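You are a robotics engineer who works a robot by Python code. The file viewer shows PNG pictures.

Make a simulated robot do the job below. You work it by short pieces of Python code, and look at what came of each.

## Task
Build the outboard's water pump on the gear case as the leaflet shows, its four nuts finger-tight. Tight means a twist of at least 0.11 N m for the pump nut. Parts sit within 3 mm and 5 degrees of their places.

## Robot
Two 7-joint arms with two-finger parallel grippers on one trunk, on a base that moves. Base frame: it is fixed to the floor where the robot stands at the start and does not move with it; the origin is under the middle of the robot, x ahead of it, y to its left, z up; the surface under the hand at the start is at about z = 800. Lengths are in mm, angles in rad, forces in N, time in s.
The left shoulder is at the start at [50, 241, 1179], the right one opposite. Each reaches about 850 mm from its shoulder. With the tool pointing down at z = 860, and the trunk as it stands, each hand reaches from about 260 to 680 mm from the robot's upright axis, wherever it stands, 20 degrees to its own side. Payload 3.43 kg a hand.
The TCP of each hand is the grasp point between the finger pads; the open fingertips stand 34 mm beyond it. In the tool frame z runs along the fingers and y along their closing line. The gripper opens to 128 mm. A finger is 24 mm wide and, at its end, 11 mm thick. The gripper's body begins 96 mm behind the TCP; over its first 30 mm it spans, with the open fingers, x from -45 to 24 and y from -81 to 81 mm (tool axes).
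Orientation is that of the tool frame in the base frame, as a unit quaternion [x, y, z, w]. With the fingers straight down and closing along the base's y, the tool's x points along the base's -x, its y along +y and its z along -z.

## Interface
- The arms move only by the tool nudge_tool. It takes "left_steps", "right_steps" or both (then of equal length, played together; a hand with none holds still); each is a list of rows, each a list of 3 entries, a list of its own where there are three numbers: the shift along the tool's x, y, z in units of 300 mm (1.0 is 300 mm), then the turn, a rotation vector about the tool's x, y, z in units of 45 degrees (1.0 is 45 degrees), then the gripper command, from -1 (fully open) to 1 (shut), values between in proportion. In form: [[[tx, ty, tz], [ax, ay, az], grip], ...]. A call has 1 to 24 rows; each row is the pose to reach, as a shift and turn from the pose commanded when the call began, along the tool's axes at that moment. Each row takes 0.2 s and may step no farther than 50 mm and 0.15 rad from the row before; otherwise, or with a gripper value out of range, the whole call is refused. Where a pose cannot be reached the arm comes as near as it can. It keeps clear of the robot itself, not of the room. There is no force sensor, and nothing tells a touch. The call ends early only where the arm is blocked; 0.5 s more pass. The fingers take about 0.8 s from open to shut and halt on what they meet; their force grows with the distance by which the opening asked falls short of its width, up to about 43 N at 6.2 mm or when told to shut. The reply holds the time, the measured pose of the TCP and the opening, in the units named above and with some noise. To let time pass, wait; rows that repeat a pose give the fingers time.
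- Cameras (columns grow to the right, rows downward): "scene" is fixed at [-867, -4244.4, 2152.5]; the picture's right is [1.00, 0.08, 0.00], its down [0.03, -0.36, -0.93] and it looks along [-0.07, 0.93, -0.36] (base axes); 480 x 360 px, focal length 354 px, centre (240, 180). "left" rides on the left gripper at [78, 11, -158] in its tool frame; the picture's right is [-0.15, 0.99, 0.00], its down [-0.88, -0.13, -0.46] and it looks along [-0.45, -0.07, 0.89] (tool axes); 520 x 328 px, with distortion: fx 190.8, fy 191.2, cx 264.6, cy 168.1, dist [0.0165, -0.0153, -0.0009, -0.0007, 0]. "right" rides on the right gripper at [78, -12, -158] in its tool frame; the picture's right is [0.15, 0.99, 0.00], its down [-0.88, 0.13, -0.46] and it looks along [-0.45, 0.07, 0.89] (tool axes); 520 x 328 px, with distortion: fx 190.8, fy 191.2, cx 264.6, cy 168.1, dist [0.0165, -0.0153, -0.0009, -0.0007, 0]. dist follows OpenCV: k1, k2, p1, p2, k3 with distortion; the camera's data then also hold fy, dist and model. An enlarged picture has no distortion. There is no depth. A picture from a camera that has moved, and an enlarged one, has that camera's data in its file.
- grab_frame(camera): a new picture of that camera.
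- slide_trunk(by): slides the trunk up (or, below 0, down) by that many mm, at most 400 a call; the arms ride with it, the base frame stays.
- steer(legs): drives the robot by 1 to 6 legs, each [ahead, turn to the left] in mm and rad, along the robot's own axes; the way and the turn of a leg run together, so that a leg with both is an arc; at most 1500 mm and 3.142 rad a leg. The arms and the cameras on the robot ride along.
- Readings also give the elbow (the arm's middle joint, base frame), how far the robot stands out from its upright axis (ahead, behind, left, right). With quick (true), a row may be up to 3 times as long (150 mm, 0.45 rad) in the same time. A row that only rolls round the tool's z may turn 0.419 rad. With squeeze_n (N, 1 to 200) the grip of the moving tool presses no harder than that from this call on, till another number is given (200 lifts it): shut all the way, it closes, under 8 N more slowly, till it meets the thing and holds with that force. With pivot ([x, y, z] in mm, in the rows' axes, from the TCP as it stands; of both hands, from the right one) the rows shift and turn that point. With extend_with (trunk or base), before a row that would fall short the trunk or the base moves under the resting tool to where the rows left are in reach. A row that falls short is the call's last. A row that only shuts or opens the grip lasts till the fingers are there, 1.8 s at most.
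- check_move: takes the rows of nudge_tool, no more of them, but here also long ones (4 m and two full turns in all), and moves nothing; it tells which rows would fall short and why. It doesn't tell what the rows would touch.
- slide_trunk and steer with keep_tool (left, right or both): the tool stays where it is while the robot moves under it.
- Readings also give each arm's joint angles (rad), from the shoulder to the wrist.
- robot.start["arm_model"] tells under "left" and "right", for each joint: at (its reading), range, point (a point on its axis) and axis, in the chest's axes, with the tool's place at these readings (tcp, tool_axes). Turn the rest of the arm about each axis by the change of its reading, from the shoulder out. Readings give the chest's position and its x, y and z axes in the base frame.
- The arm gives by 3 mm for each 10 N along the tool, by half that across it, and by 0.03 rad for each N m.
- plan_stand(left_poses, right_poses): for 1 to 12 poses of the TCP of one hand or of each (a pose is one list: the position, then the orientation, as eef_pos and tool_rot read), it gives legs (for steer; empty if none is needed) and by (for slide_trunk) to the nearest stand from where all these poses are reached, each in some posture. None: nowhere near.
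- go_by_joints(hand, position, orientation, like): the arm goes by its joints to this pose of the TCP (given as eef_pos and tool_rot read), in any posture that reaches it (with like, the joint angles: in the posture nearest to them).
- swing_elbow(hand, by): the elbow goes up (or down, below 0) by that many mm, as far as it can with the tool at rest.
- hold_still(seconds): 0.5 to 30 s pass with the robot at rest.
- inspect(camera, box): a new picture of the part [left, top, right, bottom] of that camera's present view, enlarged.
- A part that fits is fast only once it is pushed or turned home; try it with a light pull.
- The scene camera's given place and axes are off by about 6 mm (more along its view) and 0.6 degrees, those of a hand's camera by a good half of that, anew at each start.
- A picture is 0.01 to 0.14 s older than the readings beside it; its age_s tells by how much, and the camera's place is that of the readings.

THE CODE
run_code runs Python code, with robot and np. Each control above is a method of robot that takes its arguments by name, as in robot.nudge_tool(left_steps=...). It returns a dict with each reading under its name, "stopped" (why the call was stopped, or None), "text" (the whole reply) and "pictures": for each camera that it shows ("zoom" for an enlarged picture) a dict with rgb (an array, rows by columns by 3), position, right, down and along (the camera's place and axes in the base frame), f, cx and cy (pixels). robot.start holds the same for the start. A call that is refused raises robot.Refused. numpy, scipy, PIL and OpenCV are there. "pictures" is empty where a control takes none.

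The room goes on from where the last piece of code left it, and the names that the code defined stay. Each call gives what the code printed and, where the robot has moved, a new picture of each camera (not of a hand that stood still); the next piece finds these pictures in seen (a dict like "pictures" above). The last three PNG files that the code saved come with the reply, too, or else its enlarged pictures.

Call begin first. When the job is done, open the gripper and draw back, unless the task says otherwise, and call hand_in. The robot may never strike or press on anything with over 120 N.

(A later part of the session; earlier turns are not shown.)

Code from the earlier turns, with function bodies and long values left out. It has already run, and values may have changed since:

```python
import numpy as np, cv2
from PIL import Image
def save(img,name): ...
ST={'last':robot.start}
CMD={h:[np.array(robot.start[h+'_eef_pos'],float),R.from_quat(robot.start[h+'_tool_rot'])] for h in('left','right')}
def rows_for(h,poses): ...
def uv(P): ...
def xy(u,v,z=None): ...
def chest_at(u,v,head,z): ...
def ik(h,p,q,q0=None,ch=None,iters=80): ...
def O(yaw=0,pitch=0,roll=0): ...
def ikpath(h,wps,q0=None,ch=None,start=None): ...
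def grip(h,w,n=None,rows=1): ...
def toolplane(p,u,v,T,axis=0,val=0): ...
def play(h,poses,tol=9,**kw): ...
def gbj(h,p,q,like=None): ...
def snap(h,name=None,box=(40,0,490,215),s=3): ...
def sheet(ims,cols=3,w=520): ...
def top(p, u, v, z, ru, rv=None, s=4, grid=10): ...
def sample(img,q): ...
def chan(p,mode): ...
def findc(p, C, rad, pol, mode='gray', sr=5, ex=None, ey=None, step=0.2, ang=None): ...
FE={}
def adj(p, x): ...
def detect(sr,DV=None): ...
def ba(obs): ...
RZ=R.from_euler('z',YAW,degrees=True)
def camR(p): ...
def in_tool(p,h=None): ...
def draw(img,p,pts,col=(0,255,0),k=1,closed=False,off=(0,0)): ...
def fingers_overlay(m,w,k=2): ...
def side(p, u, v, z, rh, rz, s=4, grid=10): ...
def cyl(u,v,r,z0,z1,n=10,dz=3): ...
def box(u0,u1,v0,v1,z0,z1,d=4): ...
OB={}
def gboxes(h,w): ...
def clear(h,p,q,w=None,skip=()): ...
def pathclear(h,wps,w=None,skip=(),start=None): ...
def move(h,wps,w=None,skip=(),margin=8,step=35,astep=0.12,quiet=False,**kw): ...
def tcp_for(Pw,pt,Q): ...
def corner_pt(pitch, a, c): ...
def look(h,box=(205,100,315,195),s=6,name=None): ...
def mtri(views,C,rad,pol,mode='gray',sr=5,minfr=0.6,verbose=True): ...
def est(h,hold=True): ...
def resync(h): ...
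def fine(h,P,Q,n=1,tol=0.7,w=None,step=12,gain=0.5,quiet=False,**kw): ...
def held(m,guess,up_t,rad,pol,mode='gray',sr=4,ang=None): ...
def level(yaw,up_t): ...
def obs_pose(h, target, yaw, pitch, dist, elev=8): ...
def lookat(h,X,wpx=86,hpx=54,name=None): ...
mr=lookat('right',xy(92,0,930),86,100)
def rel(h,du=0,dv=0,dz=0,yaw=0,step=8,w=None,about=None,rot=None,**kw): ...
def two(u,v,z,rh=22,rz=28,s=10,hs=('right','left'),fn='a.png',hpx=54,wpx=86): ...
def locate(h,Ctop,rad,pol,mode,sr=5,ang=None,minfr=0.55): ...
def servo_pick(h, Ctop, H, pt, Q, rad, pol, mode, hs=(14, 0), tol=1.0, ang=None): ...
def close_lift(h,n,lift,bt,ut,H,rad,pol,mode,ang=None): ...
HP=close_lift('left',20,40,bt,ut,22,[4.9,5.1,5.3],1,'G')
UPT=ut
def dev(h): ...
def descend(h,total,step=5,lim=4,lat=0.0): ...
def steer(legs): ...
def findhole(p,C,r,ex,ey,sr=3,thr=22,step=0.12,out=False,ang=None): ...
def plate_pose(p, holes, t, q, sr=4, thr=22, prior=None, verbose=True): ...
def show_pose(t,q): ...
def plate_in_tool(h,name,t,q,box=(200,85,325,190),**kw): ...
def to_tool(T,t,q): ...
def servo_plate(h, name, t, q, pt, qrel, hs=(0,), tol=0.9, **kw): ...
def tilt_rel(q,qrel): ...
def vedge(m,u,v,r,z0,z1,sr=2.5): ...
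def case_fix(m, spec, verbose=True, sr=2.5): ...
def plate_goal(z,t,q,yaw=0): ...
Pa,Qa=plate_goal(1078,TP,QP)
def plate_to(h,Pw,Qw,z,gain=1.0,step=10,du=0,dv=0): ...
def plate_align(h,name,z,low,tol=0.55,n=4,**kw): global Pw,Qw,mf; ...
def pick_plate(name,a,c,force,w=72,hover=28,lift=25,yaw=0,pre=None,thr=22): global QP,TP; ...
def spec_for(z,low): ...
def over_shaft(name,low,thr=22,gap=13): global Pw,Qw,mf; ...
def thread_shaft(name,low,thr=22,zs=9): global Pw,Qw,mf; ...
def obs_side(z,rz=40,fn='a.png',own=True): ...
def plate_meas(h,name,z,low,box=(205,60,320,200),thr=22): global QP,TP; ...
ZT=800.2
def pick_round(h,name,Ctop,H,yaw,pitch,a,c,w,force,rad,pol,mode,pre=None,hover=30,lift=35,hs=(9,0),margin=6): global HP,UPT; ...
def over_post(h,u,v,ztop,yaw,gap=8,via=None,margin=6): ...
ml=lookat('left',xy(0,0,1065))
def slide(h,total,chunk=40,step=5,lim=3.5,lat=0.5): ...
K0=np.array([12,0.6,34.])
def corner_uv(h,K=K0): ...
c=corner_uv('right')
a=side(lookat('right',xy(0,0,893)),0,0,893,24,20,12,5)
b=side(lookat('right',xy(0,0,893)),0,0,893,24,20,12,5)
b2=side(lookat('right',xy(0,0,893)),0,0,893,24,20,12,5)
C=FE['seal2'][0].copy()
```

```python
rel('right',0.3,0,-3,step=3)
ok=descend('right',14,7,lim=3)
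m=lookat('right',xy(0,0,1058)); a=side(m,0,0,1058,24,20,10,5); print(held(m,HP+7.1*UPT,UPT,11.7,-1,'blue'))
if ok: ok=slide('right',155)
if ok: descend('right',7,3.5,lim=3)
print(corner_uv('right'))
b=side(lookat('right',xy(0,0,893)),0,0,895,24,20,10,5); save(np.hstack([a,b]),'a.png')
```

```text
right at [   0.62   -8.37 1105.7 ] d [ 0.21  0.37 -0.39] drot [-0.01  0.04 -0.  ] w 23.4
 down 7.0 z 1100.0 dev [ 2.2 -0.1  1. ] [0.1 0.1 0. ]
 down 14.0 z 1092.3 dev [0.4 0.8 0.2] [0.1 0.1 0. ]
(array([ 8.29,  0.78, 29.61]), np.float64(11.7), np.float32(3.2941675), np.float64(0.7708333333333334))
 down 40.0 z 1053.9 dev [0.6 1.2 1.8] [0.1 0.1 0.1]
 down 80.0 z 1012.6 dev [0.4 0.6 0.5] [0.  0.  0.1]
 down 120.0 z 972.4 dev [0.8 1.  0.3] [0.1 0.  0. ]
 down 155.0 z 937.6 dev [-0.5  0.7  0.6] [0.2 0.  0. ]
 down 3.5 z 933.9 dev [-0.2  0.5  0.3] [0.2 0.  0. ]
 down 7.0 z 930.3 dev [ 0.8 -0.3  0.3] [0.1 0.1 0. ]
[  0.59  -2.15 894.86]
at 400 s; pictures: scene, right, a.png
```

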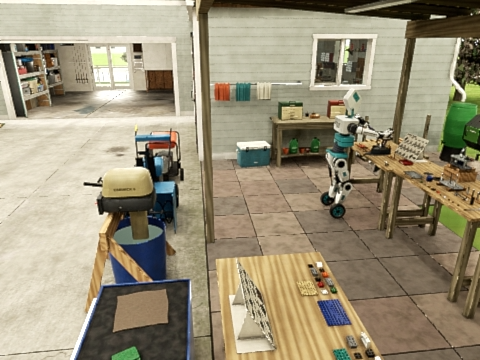

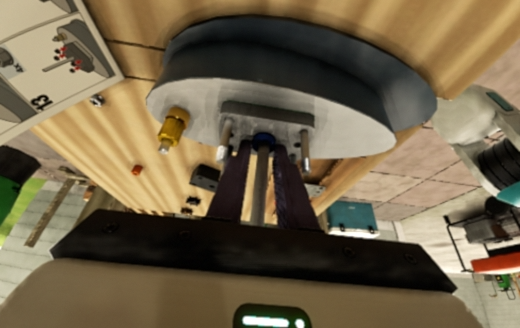

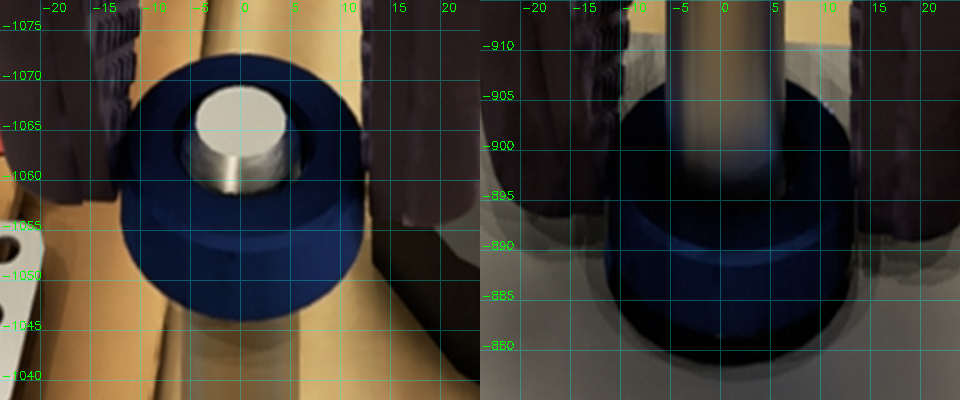

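```python
descend('right',3,3); print(grip('right',28,rows=2))
rel('right',0,0,14,step=7)
a=side(lookat('right',xy(0,0,893)),0,0,893,24,20,10,5)
print(grip('right',16,200,rows=2))
c=corner_uv('right'); rel('right',-c[0],1-c[1],901-c[2],step=5)
for i in range(5):
    descend('right',3,3,lim=9); c=corner_uv('right'); print(c)
    if c[2]<893 and i>=3: break
rel('right',0,0,28,step=8)
b=side(lookat('right',xy(0,0,893)),0,0,893,24,20,10,5)
save(np.clip(np.hstack([a,b])*1.4,0,255),'a.png')
```

```text
down 3.0 z 928.8 dev [0.1 0.6 1.7] [0.2 0.2 0.1]
27.8
right at [  1.44  -9.86 941.6 ] d [ 1.03 -1.12  0.51] drot [-0.05 -0.13  0.02] w 28.3
16.4
right at [  1.04  -3.76 937.7 ] d [1.48 1.51 1.67] drot [-0.03  0.03  0.07] w 16.4
 down 3.0 z 933.1 dev [1.9 0.7 0. ] [ 0.  -0.   0.1]
[  0.89   2.25 897.75]
 down 3.0 z 931.0 dev [1.6 1.7 1. ] [0.1 0.  0.1]
[  0.6    3.16 895.59]
 down 3.0 z 927.7 dev [2.6 1.  0.7] [ 0.1 -0.1  0.1]
[  1.56   2.47 892.32]
 down 3.0 z 927.5 dev [1.7 0.9 3.5] [ 0.3 -0.4 -0. ]
[  0.92   2.64 892.14]
right at [  0.67  -5.11 951.9 ] d [ 1.1   0.16 -0.13] drot [-0.04 -0.09 -0.13] w 16.3
at 413 s; pictures: scene, right, a.png
```

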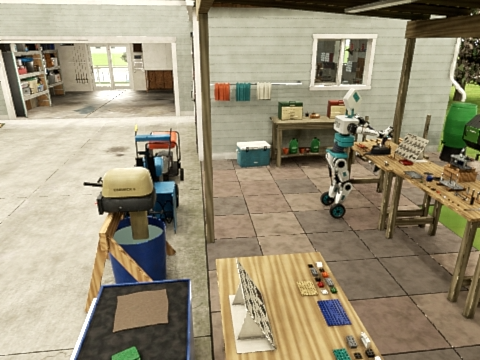

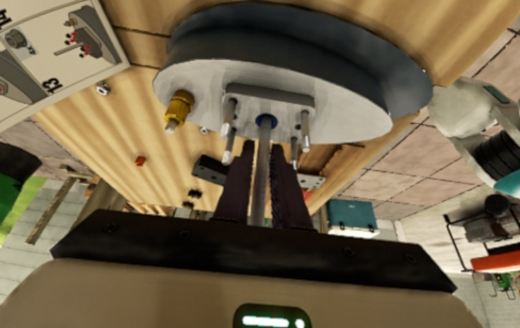

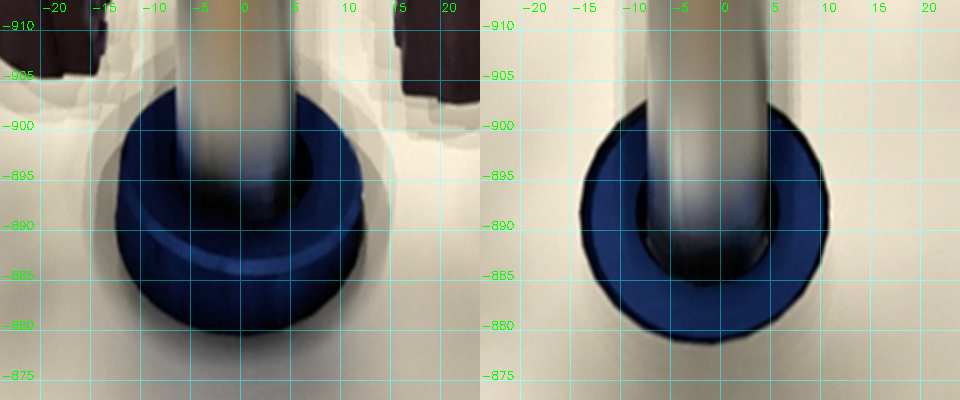

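```python
rel('right',0,-45,70,step=15)
for p_,a_ in((20,2.5),(22,2.5),(19,3)):
    for zc in(910,906,902):
        Q=O(90,p_); P=tcp_for(xy(-36,0,zc),corner_pt(p_,a_,0),Q); print(p_,a_,zc,clear('right',P,Q,7.4)[:3])
C=FE['d2'][0].copy()
pick_round('right','d2',C,27,0,20,2.5,19.5,24,25,[3.1,3.2,3.3],-1,'G',pre=[(xy(20,-150,1050),O(60,25))],hover=22,lift=30,hs=(11,0))
```

```text
right at [  -0.74  -49.32 1018.2 ] d [-0.31  0.96 -3.83] drot [-0.04 -0.09 -0.13] w 16.3
20 2.5 910 [(0.4, 'sNL', 'f+'), (3.6, 'sNR', 'f-'), (7.5, 'shaft', 'body')]
20 2.5 906 [(0.5, 'sNL', 'f-'), (2.6, 'sNR', 'f+'), (7.5, 'shaft', 'body')]
20 2.5 902 [(0.1, 'sNL', 'f-'), (1.3, 'sNR', 'f+'), (7.4, 'shaft', 'body')]
22 2.5 910 [(0.5, 'sNL', 'f-'), (2.8, 'sNR', 'f+'), (9.0, 'shaft', 'side')]
22 2.5 906 [(0.5, 'sNL', 'f-'), (1.4, 'sNR', 'f-'), (9.0, 'shaft', 'side')]
22 2.5 902 [(0.5, 'sNL', 'f-'), (0.5, 'sNR', 'f-'), (9.0, 'shaft', 'side')]
19 3 910 [(0.5, 'sNL', 'f-'), (3.7, 'sNR', 'f-'), (5.7, 'shaft', 'body')]
19 3 906 [(0.4, 'sNL', 'f-'), (2.8, 'sNR', 'f+'), (5.7, 'shaft', 'body')]
19 3 902 [(0.5, 'sNL', 'f-'), (1.6, 'sNR', 'f-'), (5.6, 'shaft', 'body')]
right at [  28.89 -150.31  879.2 ] d [ 1.91 -0.44  1.26] drot [-0.25  0.12 -0.08] w 24.3 clear [(16.5, 'd2', 'f-'), (27.4, 'd1', 'f-')]
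 clear at grasp [(7.4, 'stand', 'f-'), (23.3, 'd1', 'f-')]
 part [  30.29 -149.85  827.38] r 3.1 fr 1.00 to go [ -2.45   0.98 -23.8 ]
 part [  31.2  -149.84  827.38] r 3.1 fr 1.00 to go [  1.54  -0.28 -10.48]
 part [  30.26 -149.52  827.38] r 3.1 fr 1.00 to go [-0.53 -0.06  0.55]
right at [  27.52 -149.02  886.7 ] d [1.47 0.15 2.05] drot [-0.15  0.14  0.04] w 6.6
w 6.6 6.6 before [ 7.41 -0.16 27.1 ] held [(array([ 7.5 ,  0.71, 27.07]), 3.1, 1.0), (array([ 7.61,  0.68, 27.03]), 3.1, 1.0)]
at 426 s; pictures: scene, right, a.png
```

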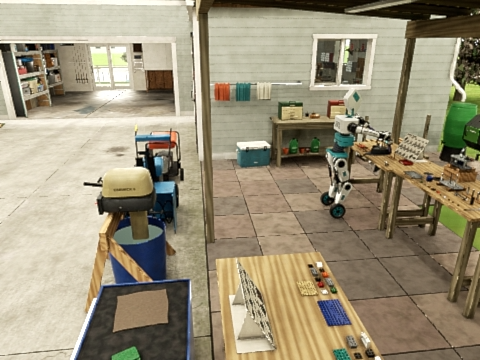

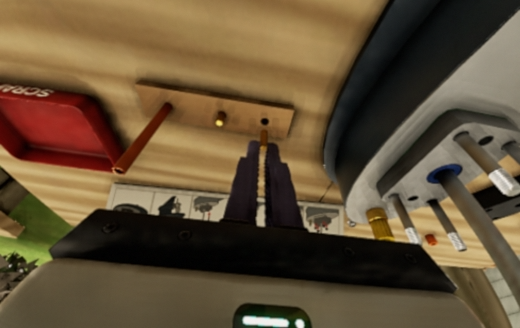

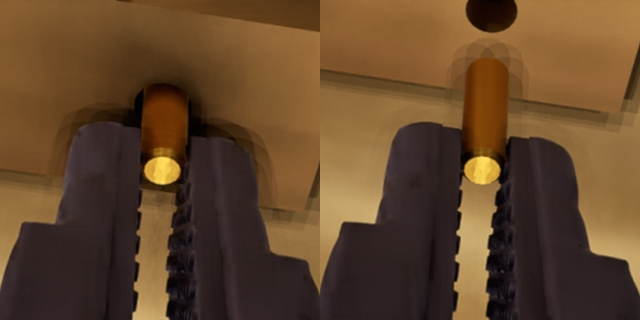

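```python
Po,Qo=obs_pose('left',xy(-36,0,905),-58,62,320,6); print(uv(Po),clear('left',Po,Qo))
move('left',[(xy(-120,150,1080),O(-45,58)),(Po,Qo)])
Q=level(0,UPT); Pa=tcp_for(xy(-36,0,892.2+34),HP,Q)
move('right',[(xy(20,-150,1000),CMD['right'][1]),(xy(-60,-60,1030),Q),(Pa+[0,0,35],Q)],step=25)
fine('right',Pa+[0,0,8],Q,gain=0.3); fine('right',Pa,Q,gain=0.3)
mr=look('right',(222,70,308,170)); ml=lookat('left',xy(-36,0,915),86,54)
save(np.hstack([side(mr,-36,0,920,28,40,8,5),side(ml,-36,0,920,28,40,8,5)]),'a.png')
```

```text
[-102.99  107.2  1022.03] [(108.8, 'shaft', 'f+'), (111.4, 'sNL', 'f+'), (125.1, 'case', 'f-'), (131.4, 'sFL', 'f+')]
Traceback (most recent call last):
  File "code76", line 3, in <module>
    move('left',[(xy(-120,150,1080),O(-45,58)),(Po,Qo)])
    ~~~~^^^^^^^^^^^^^^^^^^^^^^^^^^^^^^^^^^^^^^^^^^^^^^^^
  File "code36", line 57, in move
    if 'every row is in reach' not in t: raise RuntimeError(t)
                                         ^^^^^^^^^^^^^^^^^^^^^
RuntimeError: left hand would fall short: row 1, 2 (row 1: joint 4 at its end (1 is at the shoulder); short by 96.0 mm and 0.436 rad; another posture of the arm reaches the last pose; with extend_with the robot looks for a place from which the rows are in reach)
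at 426 s; pictures: scene
```

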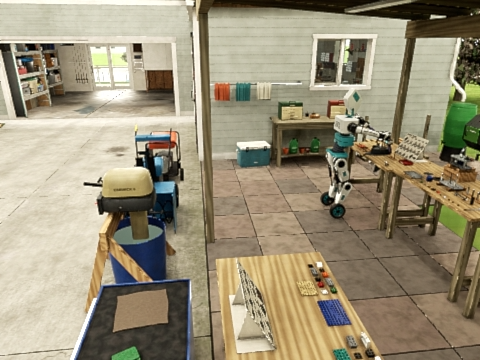

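```python
print(ST['last']['left_joint angles'],uv(ST['last']['left_elbow']),uv(CMD['left'][0]))
for wp in([(xy(-90,110,1080),O(-40,45))],[(xy(-70,130,1080),O(-35,40)),(xy(-70,130,1050),O(-58,50))]):
    print(ikpath('left',wp+[(Po,Qo)]),pathclear('left',wp+[(Po,Qo)])[:1]); print(robot.check_move(left_steps=rows_for('left',[(P,Q,-1) for P,Q in wp+[(Po,Qo)]]))['text'])
```

```text
[1.578, 0.532, -1.403, 2.456, 0.726, -1.733, 1.56] [-229.53  365.3  1207.3 ] [-136.73   36.64 1107.66]
(array([ 1.26,  1.26, -1.48,  2.21,  1.43, -0.38, -0.07]), np.float64(0.0), array([-393.75,  521.76, 1169.02])) [(105.8, 'shaft', 'f-')]
every row is in reach
(array([ 1.18,  1.26, -1.39,  2.21,  1.43, -0.41, -0.08]), np.float64(0.0), array([-395.49,  521.49, 1161.41])) [(91.7, 'shaft', 'f-')]
every row is in reach
at 426 s; pictures: scene
```

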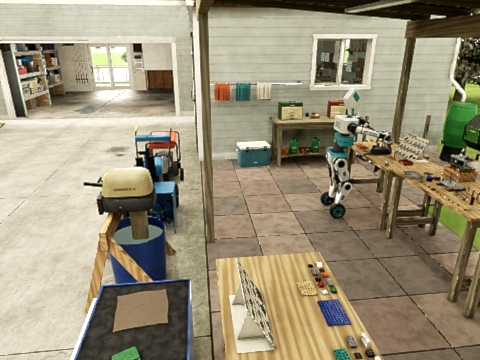

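```python
def hand_pts(h):
    P,Q=CMD[h]; out=[]
    for lo,hi in gboxes(h,ST['last'][h+'_gripper_width']).values():
        b=box(lo[0],hi[0],lo[1],hi[1],lo[2],hi[2],10); out.append(b); c=b.copy(); c[:,2]=lo[2]; out.append(c[::3])
    return (RZ.inv()*Q).apply(np.vstack(out))+uv(P)
_pathclear=pathclear
def pathclear(h,wps,w=None,skip=(),start=None):
    OB['otherhand']=hand_pts('left' if h=='right' else 'right')
    try: return _pathclear(h,wps,w,skip,start)
    finally: del OB['otherhand']
Po,Qo=obs_pose('left',xy(-36,0,905),-60,62,345,4)
move('left',[(xy(-90,110,1080),O(-40,45)),(Po,Qo)],w=80)
Q=level(0,UPT); Pa=tcp_for(xy(-36,0,892.2+34),HP,Q)
move('right',[(xy(20,-150,1000),CMD['right'][1]),(xy(-60,-60,1030),Q),(Pa+[0,0,35],Q)],step=25)
fine('right',Pa+[0,0,8],Q,gain=0.3); fine('right',Pa,Q,gain=0.3)
mr=look('right',(222,70,308,170)); ml=lookat('left',xy(-36,0,920),86,54)
save(np.hstack([side(mr,-36,0,920,28,40,8,5),side(ml,-36,0,920,28,40,8,5)]),'a.png')
```

```text
left at [-110.05  126.71 1040.9 ] d [-1.61  1.23 -1.58] drot [-0.33  0.1   0.29] w 79.4 clear [(98.6, 'shaft', 'f-'), (101.3, 'otherhand', 'f-')]
right at [ -40.31   -2.42 1015.4 ] d [-2.24 -1.84 -0.8 ] drot [-0.08 -0.04  0.03] w 6.6 clear [(9.2, 'shaft', 'f+'), (40.4, 'sNR', 'f-')]
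fine right err [ 0.05 -0.48  0.25] [0.03 0.   0.  ]
fine right err [ 1.29 -0.87 -0.16] [ 0.05  0.05 -0.  ]
at 434 s; pictures: scene, right, left, a.png
```

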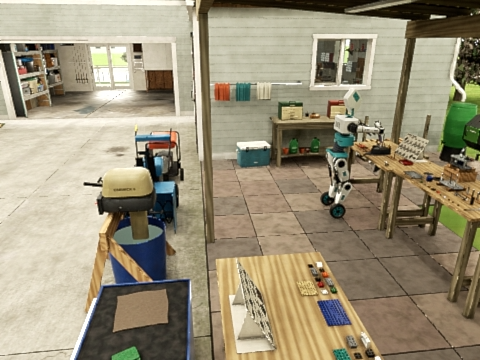

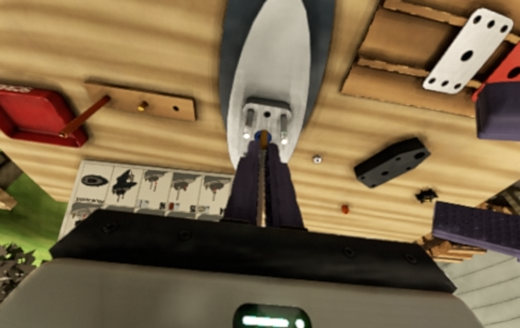

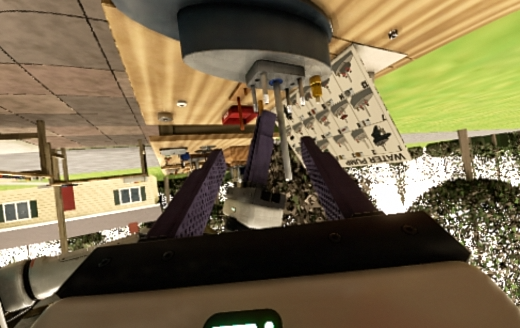

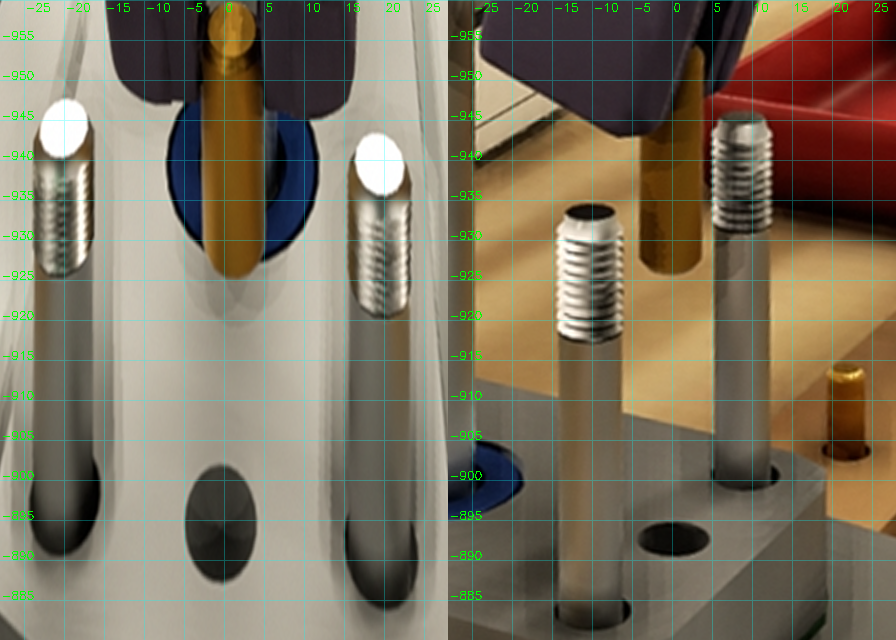

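```python
rel('right',-1.3,1.55,-2); rel('right',0,0,-27,step=4)
ms=two(-36,0,902,rh=18,rz=20,s=14)
```

```text
right at [-38.25  -0.29 979.3 ] d [ 0.74 -0.99  0.14] drot [0.03 0.05 0.05] w 6.6
right at [-39.38   1.68 952.3 ] d [-0.39  0.97  0.14] drot [0.03 0.05 0.05] w 6.6
right right=(0.07,-1.00) tan elev 1.31 dist 211
left right=(-0.88,-0.47) tan elev 0.45 dist 348
at 438 s; pictures: scene, right, a.png
```

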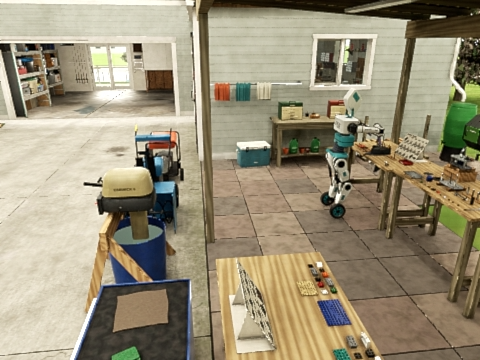

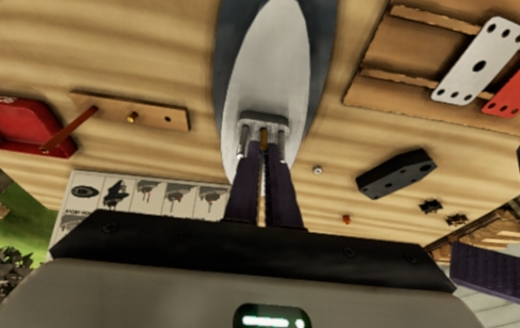

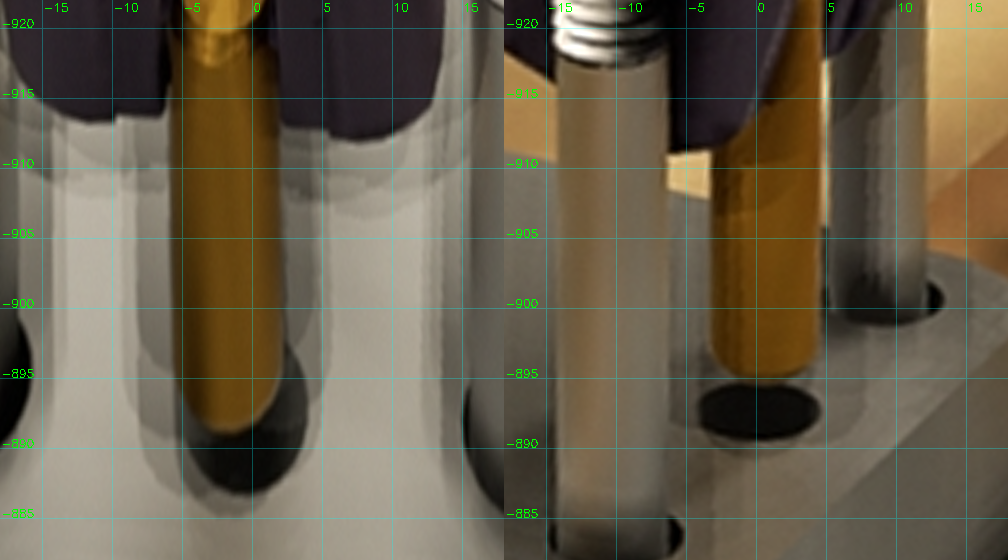

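```python
rel('right',0.9,-0.9,-1.5)
ms=two(-36,0,898,rh=14,rz=12,s=14); a=np.array(Image.open('a.png'))
descend('right',6,3,lim=2.5)
ms=two(-36,0,898,rh=14,rz=12,s=14); save(np.vstack([a,np.array(Image.open('a.png'))]),'a.png')
```

```text
right at [-38.6   -0.01 950.9 ] d [-0.51  0.18  0.24] drot [0.03 0.05 0.05] w 6.6
right right=(0.07,-1.00) tan elev 1.35 dist 214
left right=(-0.88,-0.47) tan elev 0.46 dist 349
 down 3.0 z 947.4 dev [ 0.1  0.9 -0.3] [ 0. -0.  0.]
 down 6.0 z 944.6 dev [ 1.3  0.6 -0. ] [-0.  0.  0.]
right right=(0.08,-1.00) tan elev 1.31 dist 207
left right=(-0.88,-0.47) tan elev 0.46 dist 349
at 442 s; pictures: scene, right, a.png
```

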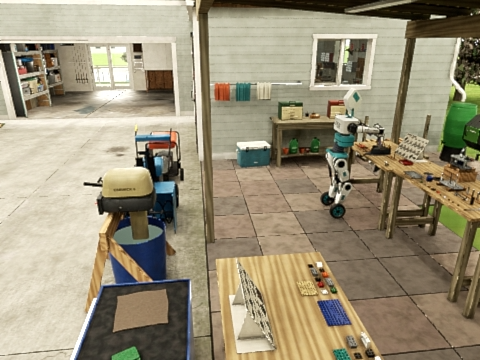

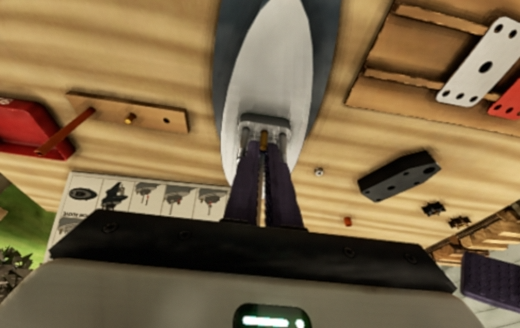

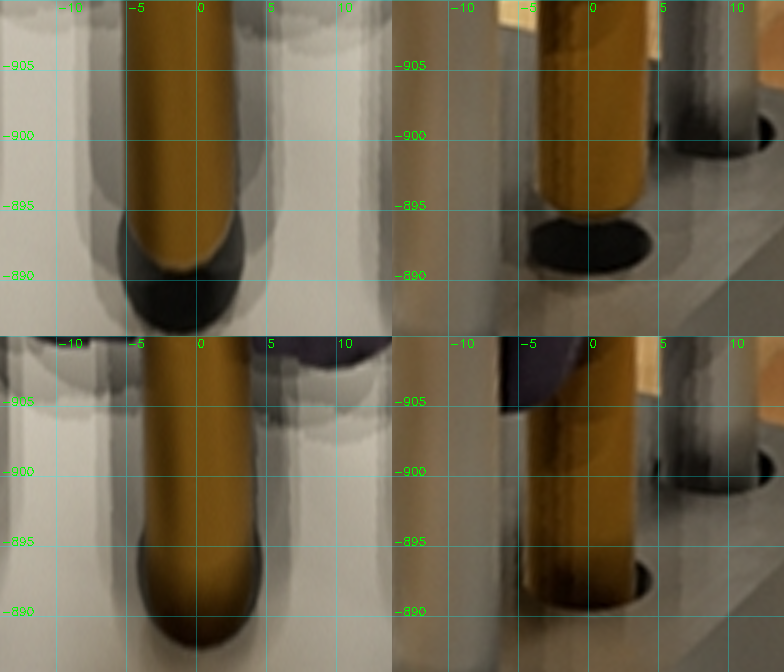

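```python
rel('right',-0.5,0,-4,step=3)
descend('right',10.5,3.5,lim=2.2); print(corner_uv('right'),clear('right',*CMD['right'],6.6)[:3])
ms=two(-36,0,898,rh=22,rz=14,s=11)
```

```text
right at [-37.52   1.81 942.3 ] d [1.07 2.01 1.64] drot [0.03 0.05 0.05] w 6.6
 down 3.5 z 938.4 dev [2.3 0.2 1.2] [-0.  0. -0.]
 down 7.0 z 933.8 dev [0.7 1.2 0.1] [-0.   0.   0.1]
 down 10.5 z 932.2 dev [1.1 0.3 2. ] [-0. -0.  0.]
[-37.12   0.52 896.15] [(1.6, 'sNR', 'f-'), (1.9, 'stack', 'f+'), (2.1, 'sNL', 'f+')]
right right=(0.07,-1.00) tan elev 1.20 dist 198
left right=(-0.88,-0.47) tan elev 0.46 dist 349
at 448 s; pictures: scene, right, a.png
```

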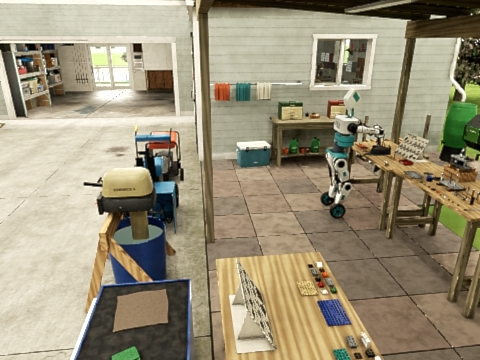

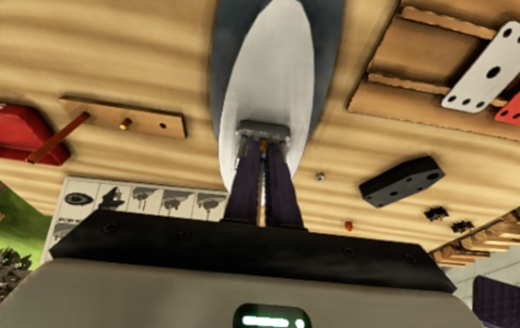

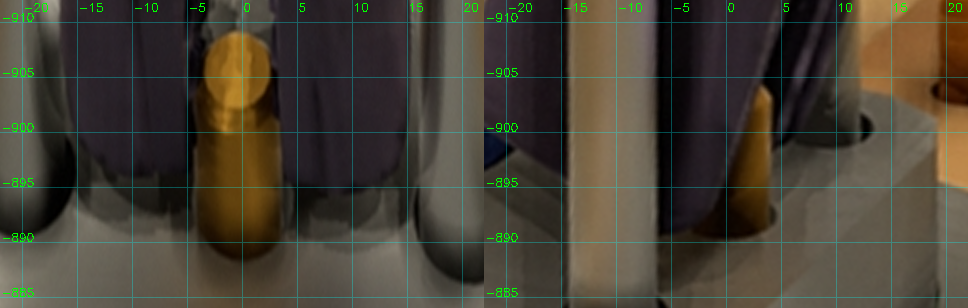

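```python
descend('right',2,2,lim=9); rel('right',0,0,3.5)
print(grip('right',9.9,rows=2)); rel('right',0,0,14,step=4); 
ms=two(-36,0,898,rh=22,rz=14,s=11); a=np.array(Image.open('a.png'))
rel('right',-8,0,50,step=8)
OB['dN']=cyl(-35.5,0,4,892,904.5)
C=FE['d1'][0].copy()
pick_round('right','d1',C,28,0,20,2.5,20.5,24,25,[3.1,3.2,3.3],-1,'G',pre=[(xy(-60,-40,1040),O(0,20)),(xy(20,-190,1030),O(0,20))],hover=22,lift=30,hs=(11,0))
b=np.array(Image.open('a.png')); save(sheet([a,b],2,640),'a.png')
```

```text
down 2.0 z 932.2 dev [1.  0.3 4. ] [-0.1 -0.1 -0.1]
right at [-38.19   0.01 931.8 ] d [0.4  0.2  0.14] drot [-0.06  0.06 -0.08] w 6.6
9.1
right at [-39.11  -0.01 945.8 ] d [-0.52  0.19  0.14] drot [-0.06  0.06 -0.08] w 9.1
right right=(0.07,-1.00) tan elev 1.28 dist 208
left right=(-0.88,-0.47) tan elev 0.46 dist 349
right at [-47.89   1.46 996.3 ] d [-1.31  1.66  0.64] drot [-0.06  0.06 -0.08] w 9.1
right at [  25.74 -198.55  875.7 ] d [-1.12  1.38 -2.3 ] drot [-0.19 -0.    0.16] w 24.1 clear [(16.6, 'd1', 'f-'), (20.7, 'shaft', 'f+')]
 clear at grasp [(7.5, 'stand', 'f-'), (27.3, 'tube', 'f-root')]
 part [  30.73 -199.84  827.44] r 3.1 fr 1.00 to go [ -0.25  -0.57 -20.38]
 part [  31.32 -199.49  827.44] r 3.1 fr 1.00 to go [  0.94  -0.35 -13.63]
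 part [  30.57 -199.19  827.44] r 3.1 fr 1.00 to go [-1.46  0.42  1.54]
 part [  29.43 -198.71  827.44] r 3.1 fr 1.00 to go [-0.08  0.14 -0.46]
right at [  28.21 -200.48  887.  ] d [1.98 0.19 0.47] drot [ 0.07 -0.2  -0.05] w 7.0
w 7.0 7.0 before [ 7.29  0.1  28.23] held [(array([ 6.79,  0.66, 28.41]), 3.1, 1.0), (array([ 6.86,  0.65, 28.38]), 3.1, 1.0)]
at 464 s; pictures: scene, right, a.png
```

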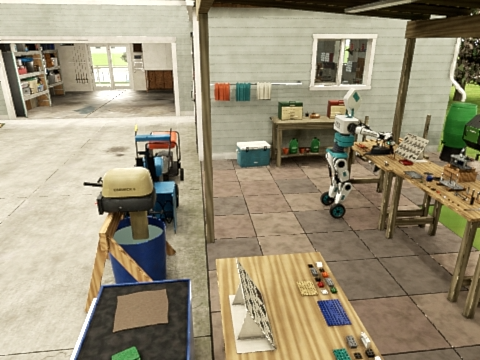

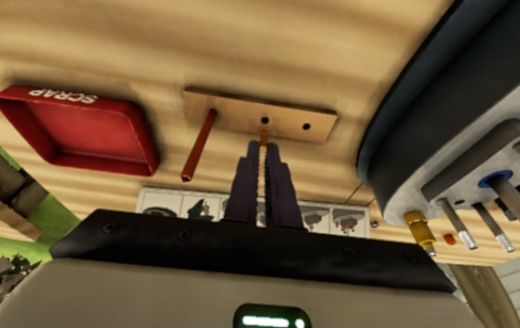

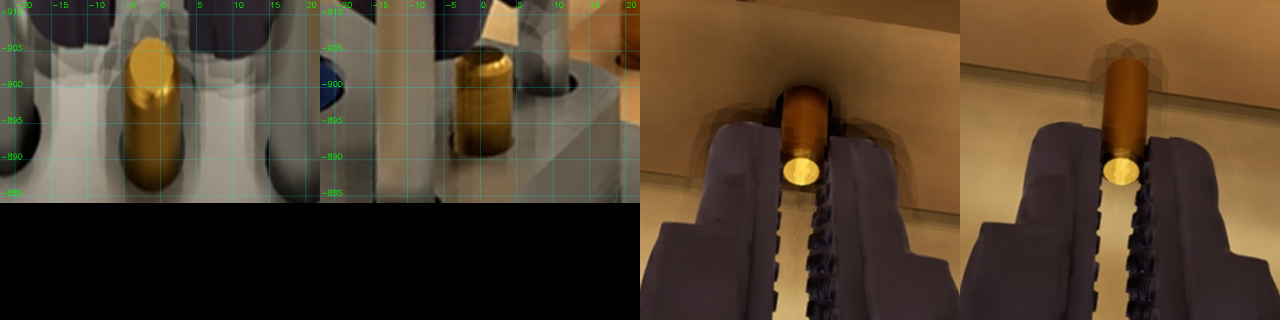

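```python
Q=level(180,UPT); Pend=tcp_for(xy(36,0,876),HP,Q); Ph=Pend+[0,0,85]; print(uv(Pend),clear('right',Pend,Q,7),clear('right',Ph,Q,7))
for ub,hd in((-573,-1.7),(-470,-1.7),(-440,-1.7),(-470,15)):
    ch=chest_at(ub,-6,hd,1178); x=ST['last']['right_joint angles']; st=(xy(-20,-150,1040),O(0,20)); x=ik('right',*st,x,ch)[0]
    w1=[(xy(20,-130,1050),level(90,UPT)),(xy(60,-60,1050),Q),(Ph,Q)]
    r1=ikpath('right',w1,x,ch,st); print(ub,hd,r1,ikpath('right',[(Pend,Q)],r1[0],ch,(Ph,Q)))
```

```text
[ 39.29   0.6  933.02] [(1.0, 'sFL', 'f-'), (2.3, 'sFR', 'f+'), (4.8, 'stack', 'f+'), (10.8, 'shaft', 'f+')] [(10.8, 'shaft', 'f+'), (42.0, 'sFL', 'f-'), (42.0, 'sFR', 'f+'), (69.9, 'sNL', 'f-')]
-573 -1.7 (array([ 1.66, -0.21, -1.37,  0.36,  1.59, -1.93, -2.54]), np.float64(74.5), array([-245.2 , -130.78, 1216.16])) (array([ 1.53, -0.21, -1.41,  0.36,  1.56, -1.81, -2.57]), np.float64(70.1), array([-243.26, -129.37, 1175.03]))
-470 -1.7 (array([ 1.71, -0.24, -1.67,  0.43,  1.97, -1.91, -2.45]), np.float64(0.0), array([-130.86, -163.55, 1216.77])) (array([ 1.57, -0.22, -1.72,  0.49,  1.93, -1.77, -2.46]), np.float64(0.0), array([-126.47, -170.53, 1174.17]))
-440 -1.7 (array([ 1.65, -0.08, -1.48,  0.8 ,  1.85, -1.91, -2.22]), np.float64(0.0), array([ -89.79, -212.09, 1204.59])) (array([ 1.51, -0.07, -1.54,  0.83,  1.78, -1.78, -2.25]), np.float64(0.0), array([ -88.69, -215.91, 1160.92]))
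-470 15 (array([ 1.61,  0.38, -1.43,  1.15,  1.86, -1.9 , -2.04]), np.float64(0.0), array([ -49.52, -243.63, 1193.48])) (array([ 1.48,  0.39, -1.49,  1.17,  1.78, -1.76, -2.08]), np.float64(0.0), array([ -50.37, -247.39, 1153.17]))
at 464 s; pictures: none, as the robot has not moved
```

```python
move('right',[(xy(20,-200,1000),CMD['right'][1]),(xy(-120,-290,1130),level(20,UPT))])
move('left',[(xy(-130,210,1130),O(-40,30))])
steer([[103,0],[0,0.29]])
print(uv(CMD['right'][0]),uv(CMD['left'][0]))
Po,Qo=obs_pose('left',xy(36,0,905),-62,62,345,4)
move('left',[(xy(-60,220,1100),O(-50,45)),(Po,Qo)],w=80)
Q=level(180,UPT); Pa=tcp_for(xy(36,0,892.2+34),HP,Q)
move('right',[(xy(50,-140,1080),level(100,UPT)),(xy(70,-70,1040),Q),(Pa+RZ.apply([8,0,35]),Q)],step=25)
fine('right',Pa+[0,0,8],Q,gain=0.3); fine('right',Pa,Q,gain=0.3)
mr=look('right',(222,70,308,170)); ml=lookat('left',xy(36,0,920),86,54)
save(np.hstack([side(mr,36,0,920,28,40,8,5),side(ml,36,0,920,28,40,8,5)]),'a.png'); print(ST['last']['right_joint angles'])
```

```text
right at [-118.7  -289.98 1130.8 ] d [1.3  0.02 0.8 ] drot [-0.1  -0.13 -0.27] w 7.0 clear [(38.8, 'tube', 'f-root'), (51.6, 'stand', 'f-')]
left at [-129.79  207.54 1129.6 ] d [ 0.21 -2.46 -0.4 ] drot [-0.08  0.14 -0.03] w 79.4 clear [(133.1, 'shaft', 'f+'), (143.4, 'sNL', 'f+')]
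stop None base uv [-465.78   -5.86] head 14.267159477725318
[  49.87 -157.27 1130.47] [ -99.96  318.7  1129.89]
left at [ -31.4   129.13 1044.7 ] d [0.62 1.21 2.22] drot [-0.22  0.05 -0.16] w 79.4 clear [(86.9, 'shaft', 'f-'), (100.0, 'sNL', 'f-')]
right at [  45.93    0.2  1022.1 ] d [-1.37 -0.4   3.88] drot [ 0.   -0.27 -0.17] w 7.0 clear [(18.4, 'shaft', 'f+'), (43.3, 'sFL', 'f-')]
fine right err [-0.45  1.02  0.57] [ 0.03 -0.21 -0.22]
fine right err [-0.79 -0.08  0.32] [ 0.12 -0.11 -0.14]
[1.468, 0.38, -1.375, 1.201, 1.738, -1.843, -2.028]
at 485 s; pictures: scene, right, left, a.png
```

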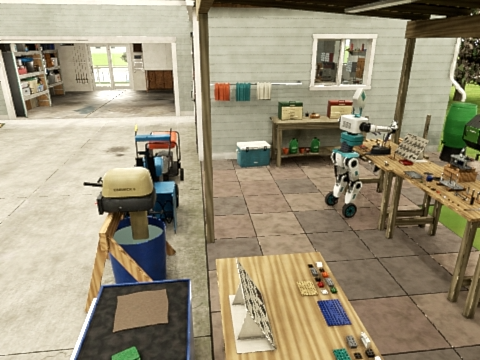

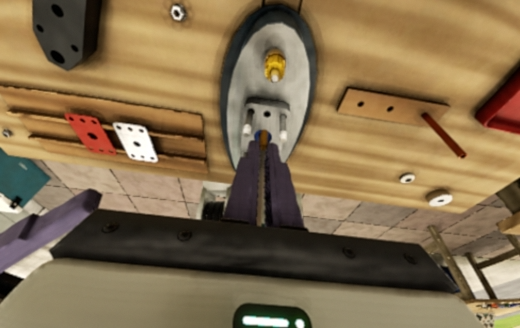

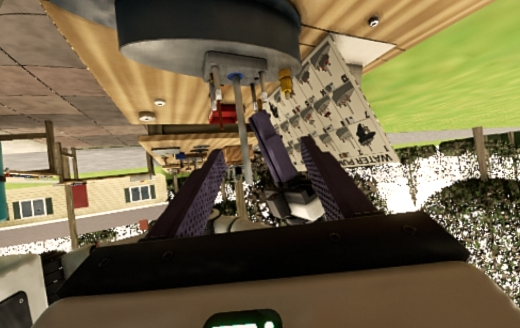

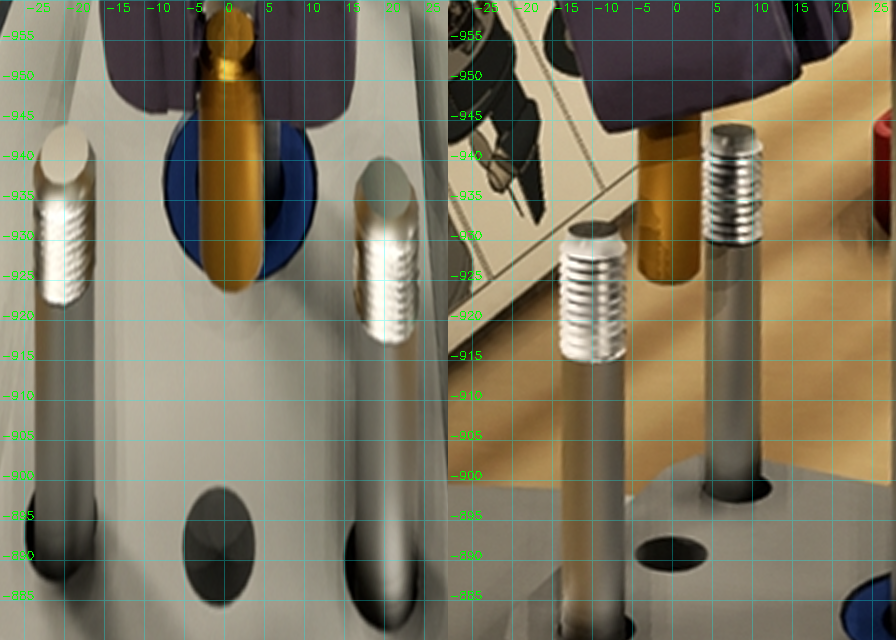

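```python
rel('right',0.4,-1.2,-2); rel('right',0,0,-28,step=4)
ms=two(36,0,897,rh=14,rz=14,s=16)
```

```text
right at [ 38.77  -0.39 981.  ] d [-0.69  0.23 -0.31] drot [ 0.09 -0.14 -0.15] w 7.0
right at [ 37.08  -0.66 955.2 ] d [-2.38 -0.04  1.89] drot [-0.   -0.13 -0.02] w 7.0
right right=(-0.05,1.00) tan elev 1.36 dist 217
left right=(-0.90,-0.43) tan elev 0.47 dist 351
at 488 s; pictures: scene, right, a.png
```

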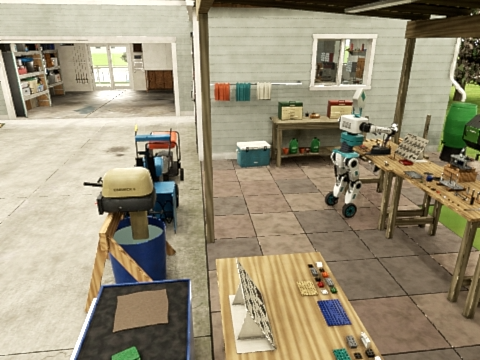

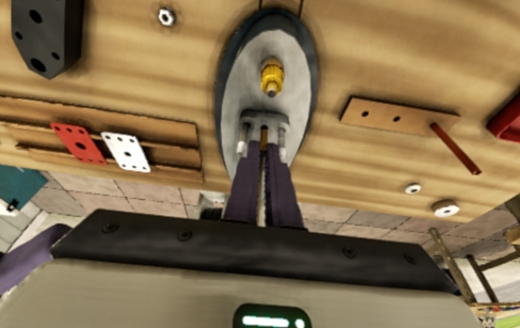

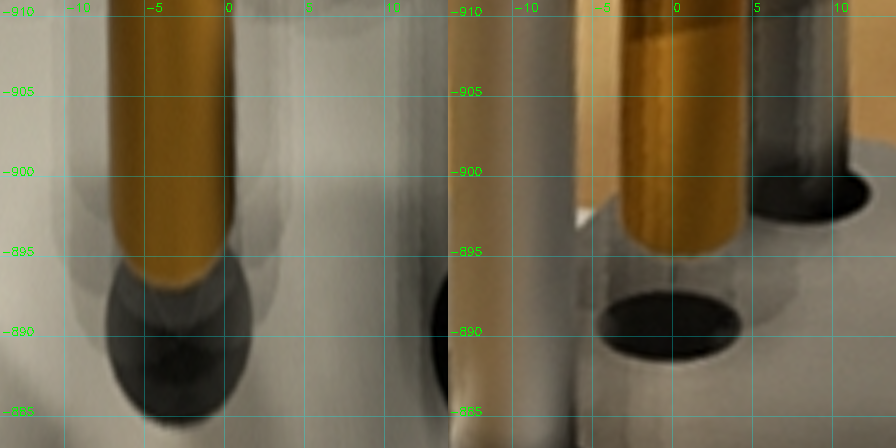

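```python
rel('right',0.6,0.35,-3.5,step=2)
ok=descend('right',6,3,lim=2.8)
ms=two(36,0,897,rh=14,rz=12,s=14)
```

```text
right at [ 39.55  -0.55 951.5 ] d [-0.51 -0.28  1.69] drot [-0.   -0.13 -0.02] w 7.0
 down 3.0 z 947.5 dev [-1.1 -0.3  0.7] [ 0.  -0.1 -0.1]
 down 6.0 z 943.9 dev [-0.6 -0.3  0. ] [ 0.  -0.1 -0.2]
right right=(-0.07,1.00) tan elev 1.28 dist 209
left right=(-0.90,-0.43) tan elev 0.47 dist 351
at 492 s; pictures: scene, right, a.png
```

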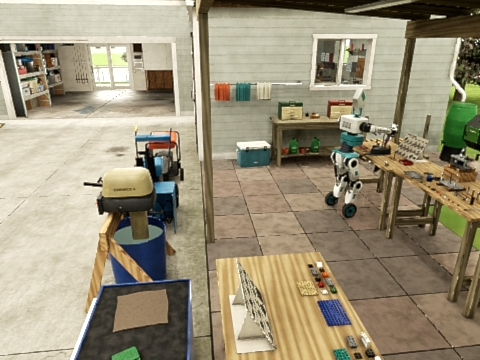

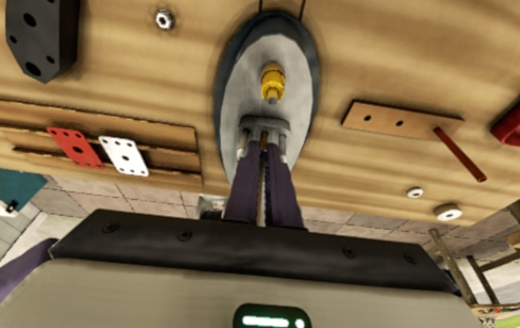

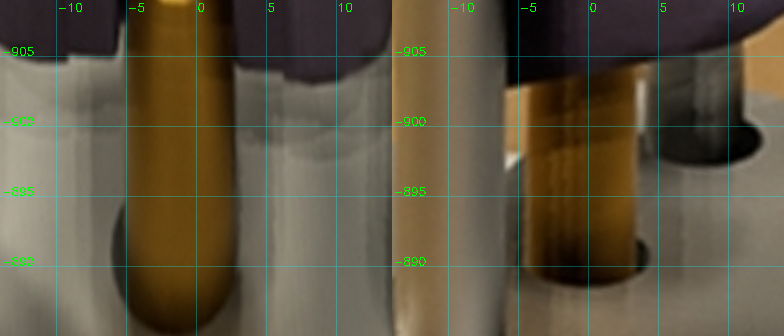

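```python
rel('right',0,-0.3,-4,step=3)
descend('right',10.5,3.5,lim=2.5); rel('right',0,0,2.5)
print(grip('right',10.2,rows=2)); rel('right',0,0,14,step=4)
ms=two(36,0,898,rh=22,rz=14,s=11)
rel('right',8,0,50,step=8)
OB['dF']=cyl(36.5,-0.7,4,892,904.5)
move('right',[(xy(75,-70,1060),CMD['right'][1]),(xy(40,-170,1100),O(90,30))])
```

```text
right at [ 38.16  -0.88 939.3 ] d [-1.9  -0.31 -0.51] drot [-0.12 -0.   -0.11] w 7.0
 down 3.5 z 936.7 dev [-1.9  0.3  0.4] [ 0.  -0.2 -0.2]
 down 7.0 z 933.5 dev [-1.4 -0.9  0.7] [-0.  -0.2 -0.2]
 down 10.5 z 933.3 dev [-1.3 -0.8  4. ] [-0.  -0.  -0.2]
 lagging: stop
right at [ 38.76  -1.41 933.4 ] d [-1.29 -0.84  1.59] drot [-0.01 -0.02 -0.13] w 7.0
9.7
right at [ 38.08   0.26 939.8 ] d [-1.97  0.83 -6.01] drot [ 0.    0.1  -0.14] w 9.7
right right=(-0.07,1.00) tan elev 1.25 dist 206
left right=(-0.90,-0.43) tan elev 0.46 dist 351
right at [ 47.94  -1.43 997.1 ] d [-0.11 -0.86  1.29] drot [ 0.07 -0.14 -0.26] w 10.7
right at [  38.68 -170.46 1101.7 ] d [-1.32 -0.46  1.7 ] drot [0.26 0.13 0.18] w 10.7 clear [(23.0, 'shaft', 'f-'), (31.1, 'sFR', 'f+')]
at 506 s; pictures: scene, right, a.png
```

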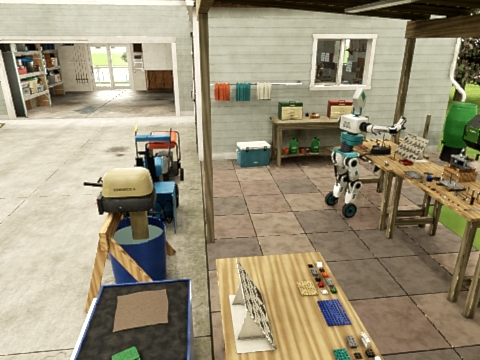

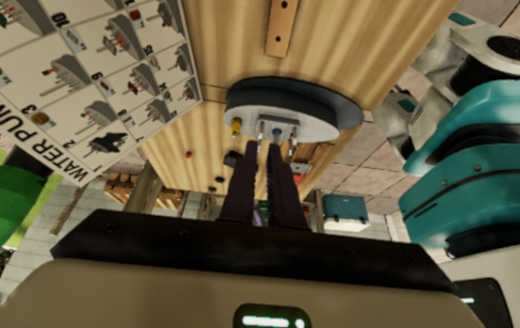

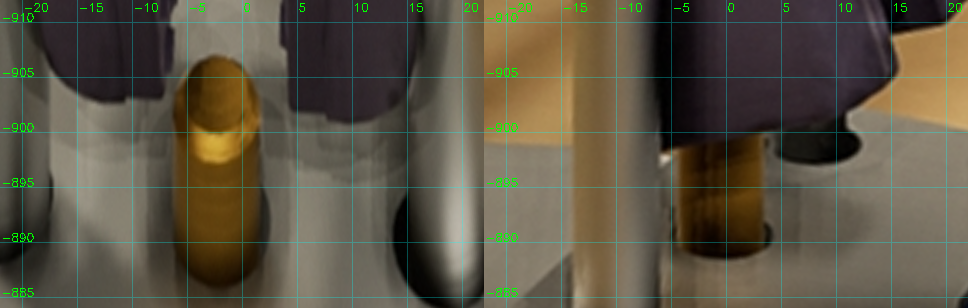

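```python
grip('right',128)
mo=lookat('right',xy(0,0,900),100,54); a=side(mo,0,0,900,60,35,7,5)
move('left',[(xy(-60,260,1110),O(-40,30))])
move('right',[(xy(20,-190,1120),O(80,40))])
steer([[0,-0.265],[-105,0]])
print(uv(CMD['right'][0]),uv(CMD['left'][0]))
Po,Qo=obs_pose('right',xy(0,0,1000),90,58,340,10); move('right',[(Po,Qo)],w=128)
save(a,'b.png')
pick_plate('red',3.5,-5.5,15)
```

```text
left at [ -59.11  259.23 1109.3 ] d [ 0.89 -0.77 -0.7 ] drot [-0.2   0.1   0.32] w 79.4 clear [(97.3, 'shaft', 'f-'), (111.8, 'sNL', 'f-')]
right at [  19.92 -190.53 1119.5 ] d [-0.08 -0.53 -0.5 ] drot [ 0.1  -0.01  0.18] w 127.7 clear [(141.6, 'shaft', 'f+'), (186.1, 'sNR', 'f+')]
stop None base uv [-566.71   -2.45] head -0.858926313728416
[-148.96 -307.29 1120.51] [-108.54  147.13 1109.25]
right at [   0.9  -143.42 1111.9 ] d [0.9  0.5  0.23] drot [0.02 0.09 0.1 ] w 127.7 clear [(126.4, 'shaft', 'f+'), (175.6, 'sFR', 'f-')]
left at [-129.21  323.13  875.8 ] d [-3.74  0.64 -1.5 ] drot [ 0.07  0.05 -0.15] w 71.4 clear [(22.8, 'wear', 'f-'), (23.4, 'red', 'f+')]
  holes 7 rms px 0.17
[-115.17  323.02  820.07] rot [-0.12 -0.04 -0.15]
 to go [  3.8  -0.5 -26.8] [-0.2  -0.02 -0.09]
  holes 7 rms px 0.14
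 to go [ -1.23  -0.37 -11.35] [-0.07  0.02 -0.01]
  holes 7 rms px 0.16
 to go [-1.   -0.1  -0.64] [ 0.45 -0.03  0.02]
  holes 7 rms px 0.21
 to go [-0.87 -0.13  0.35] [-0.06  0.    0.01]
w 57.5
  holes 7 rms px 0.15
[ 6.56  0.01 29.95] [-0.06 -0.    0.03]
left at [-124.41  322.67  873.  ] d [-0.49  1.23 -0.  ] drot [-0.12  0.08 -0.07] w 57.5
  holes 7 rms px 0.19
[ 6.53 -0.   30.02] [-0.04 -0.04  0.03]
at 528 s; pictures: scene, right, left, b.png, a.png
```

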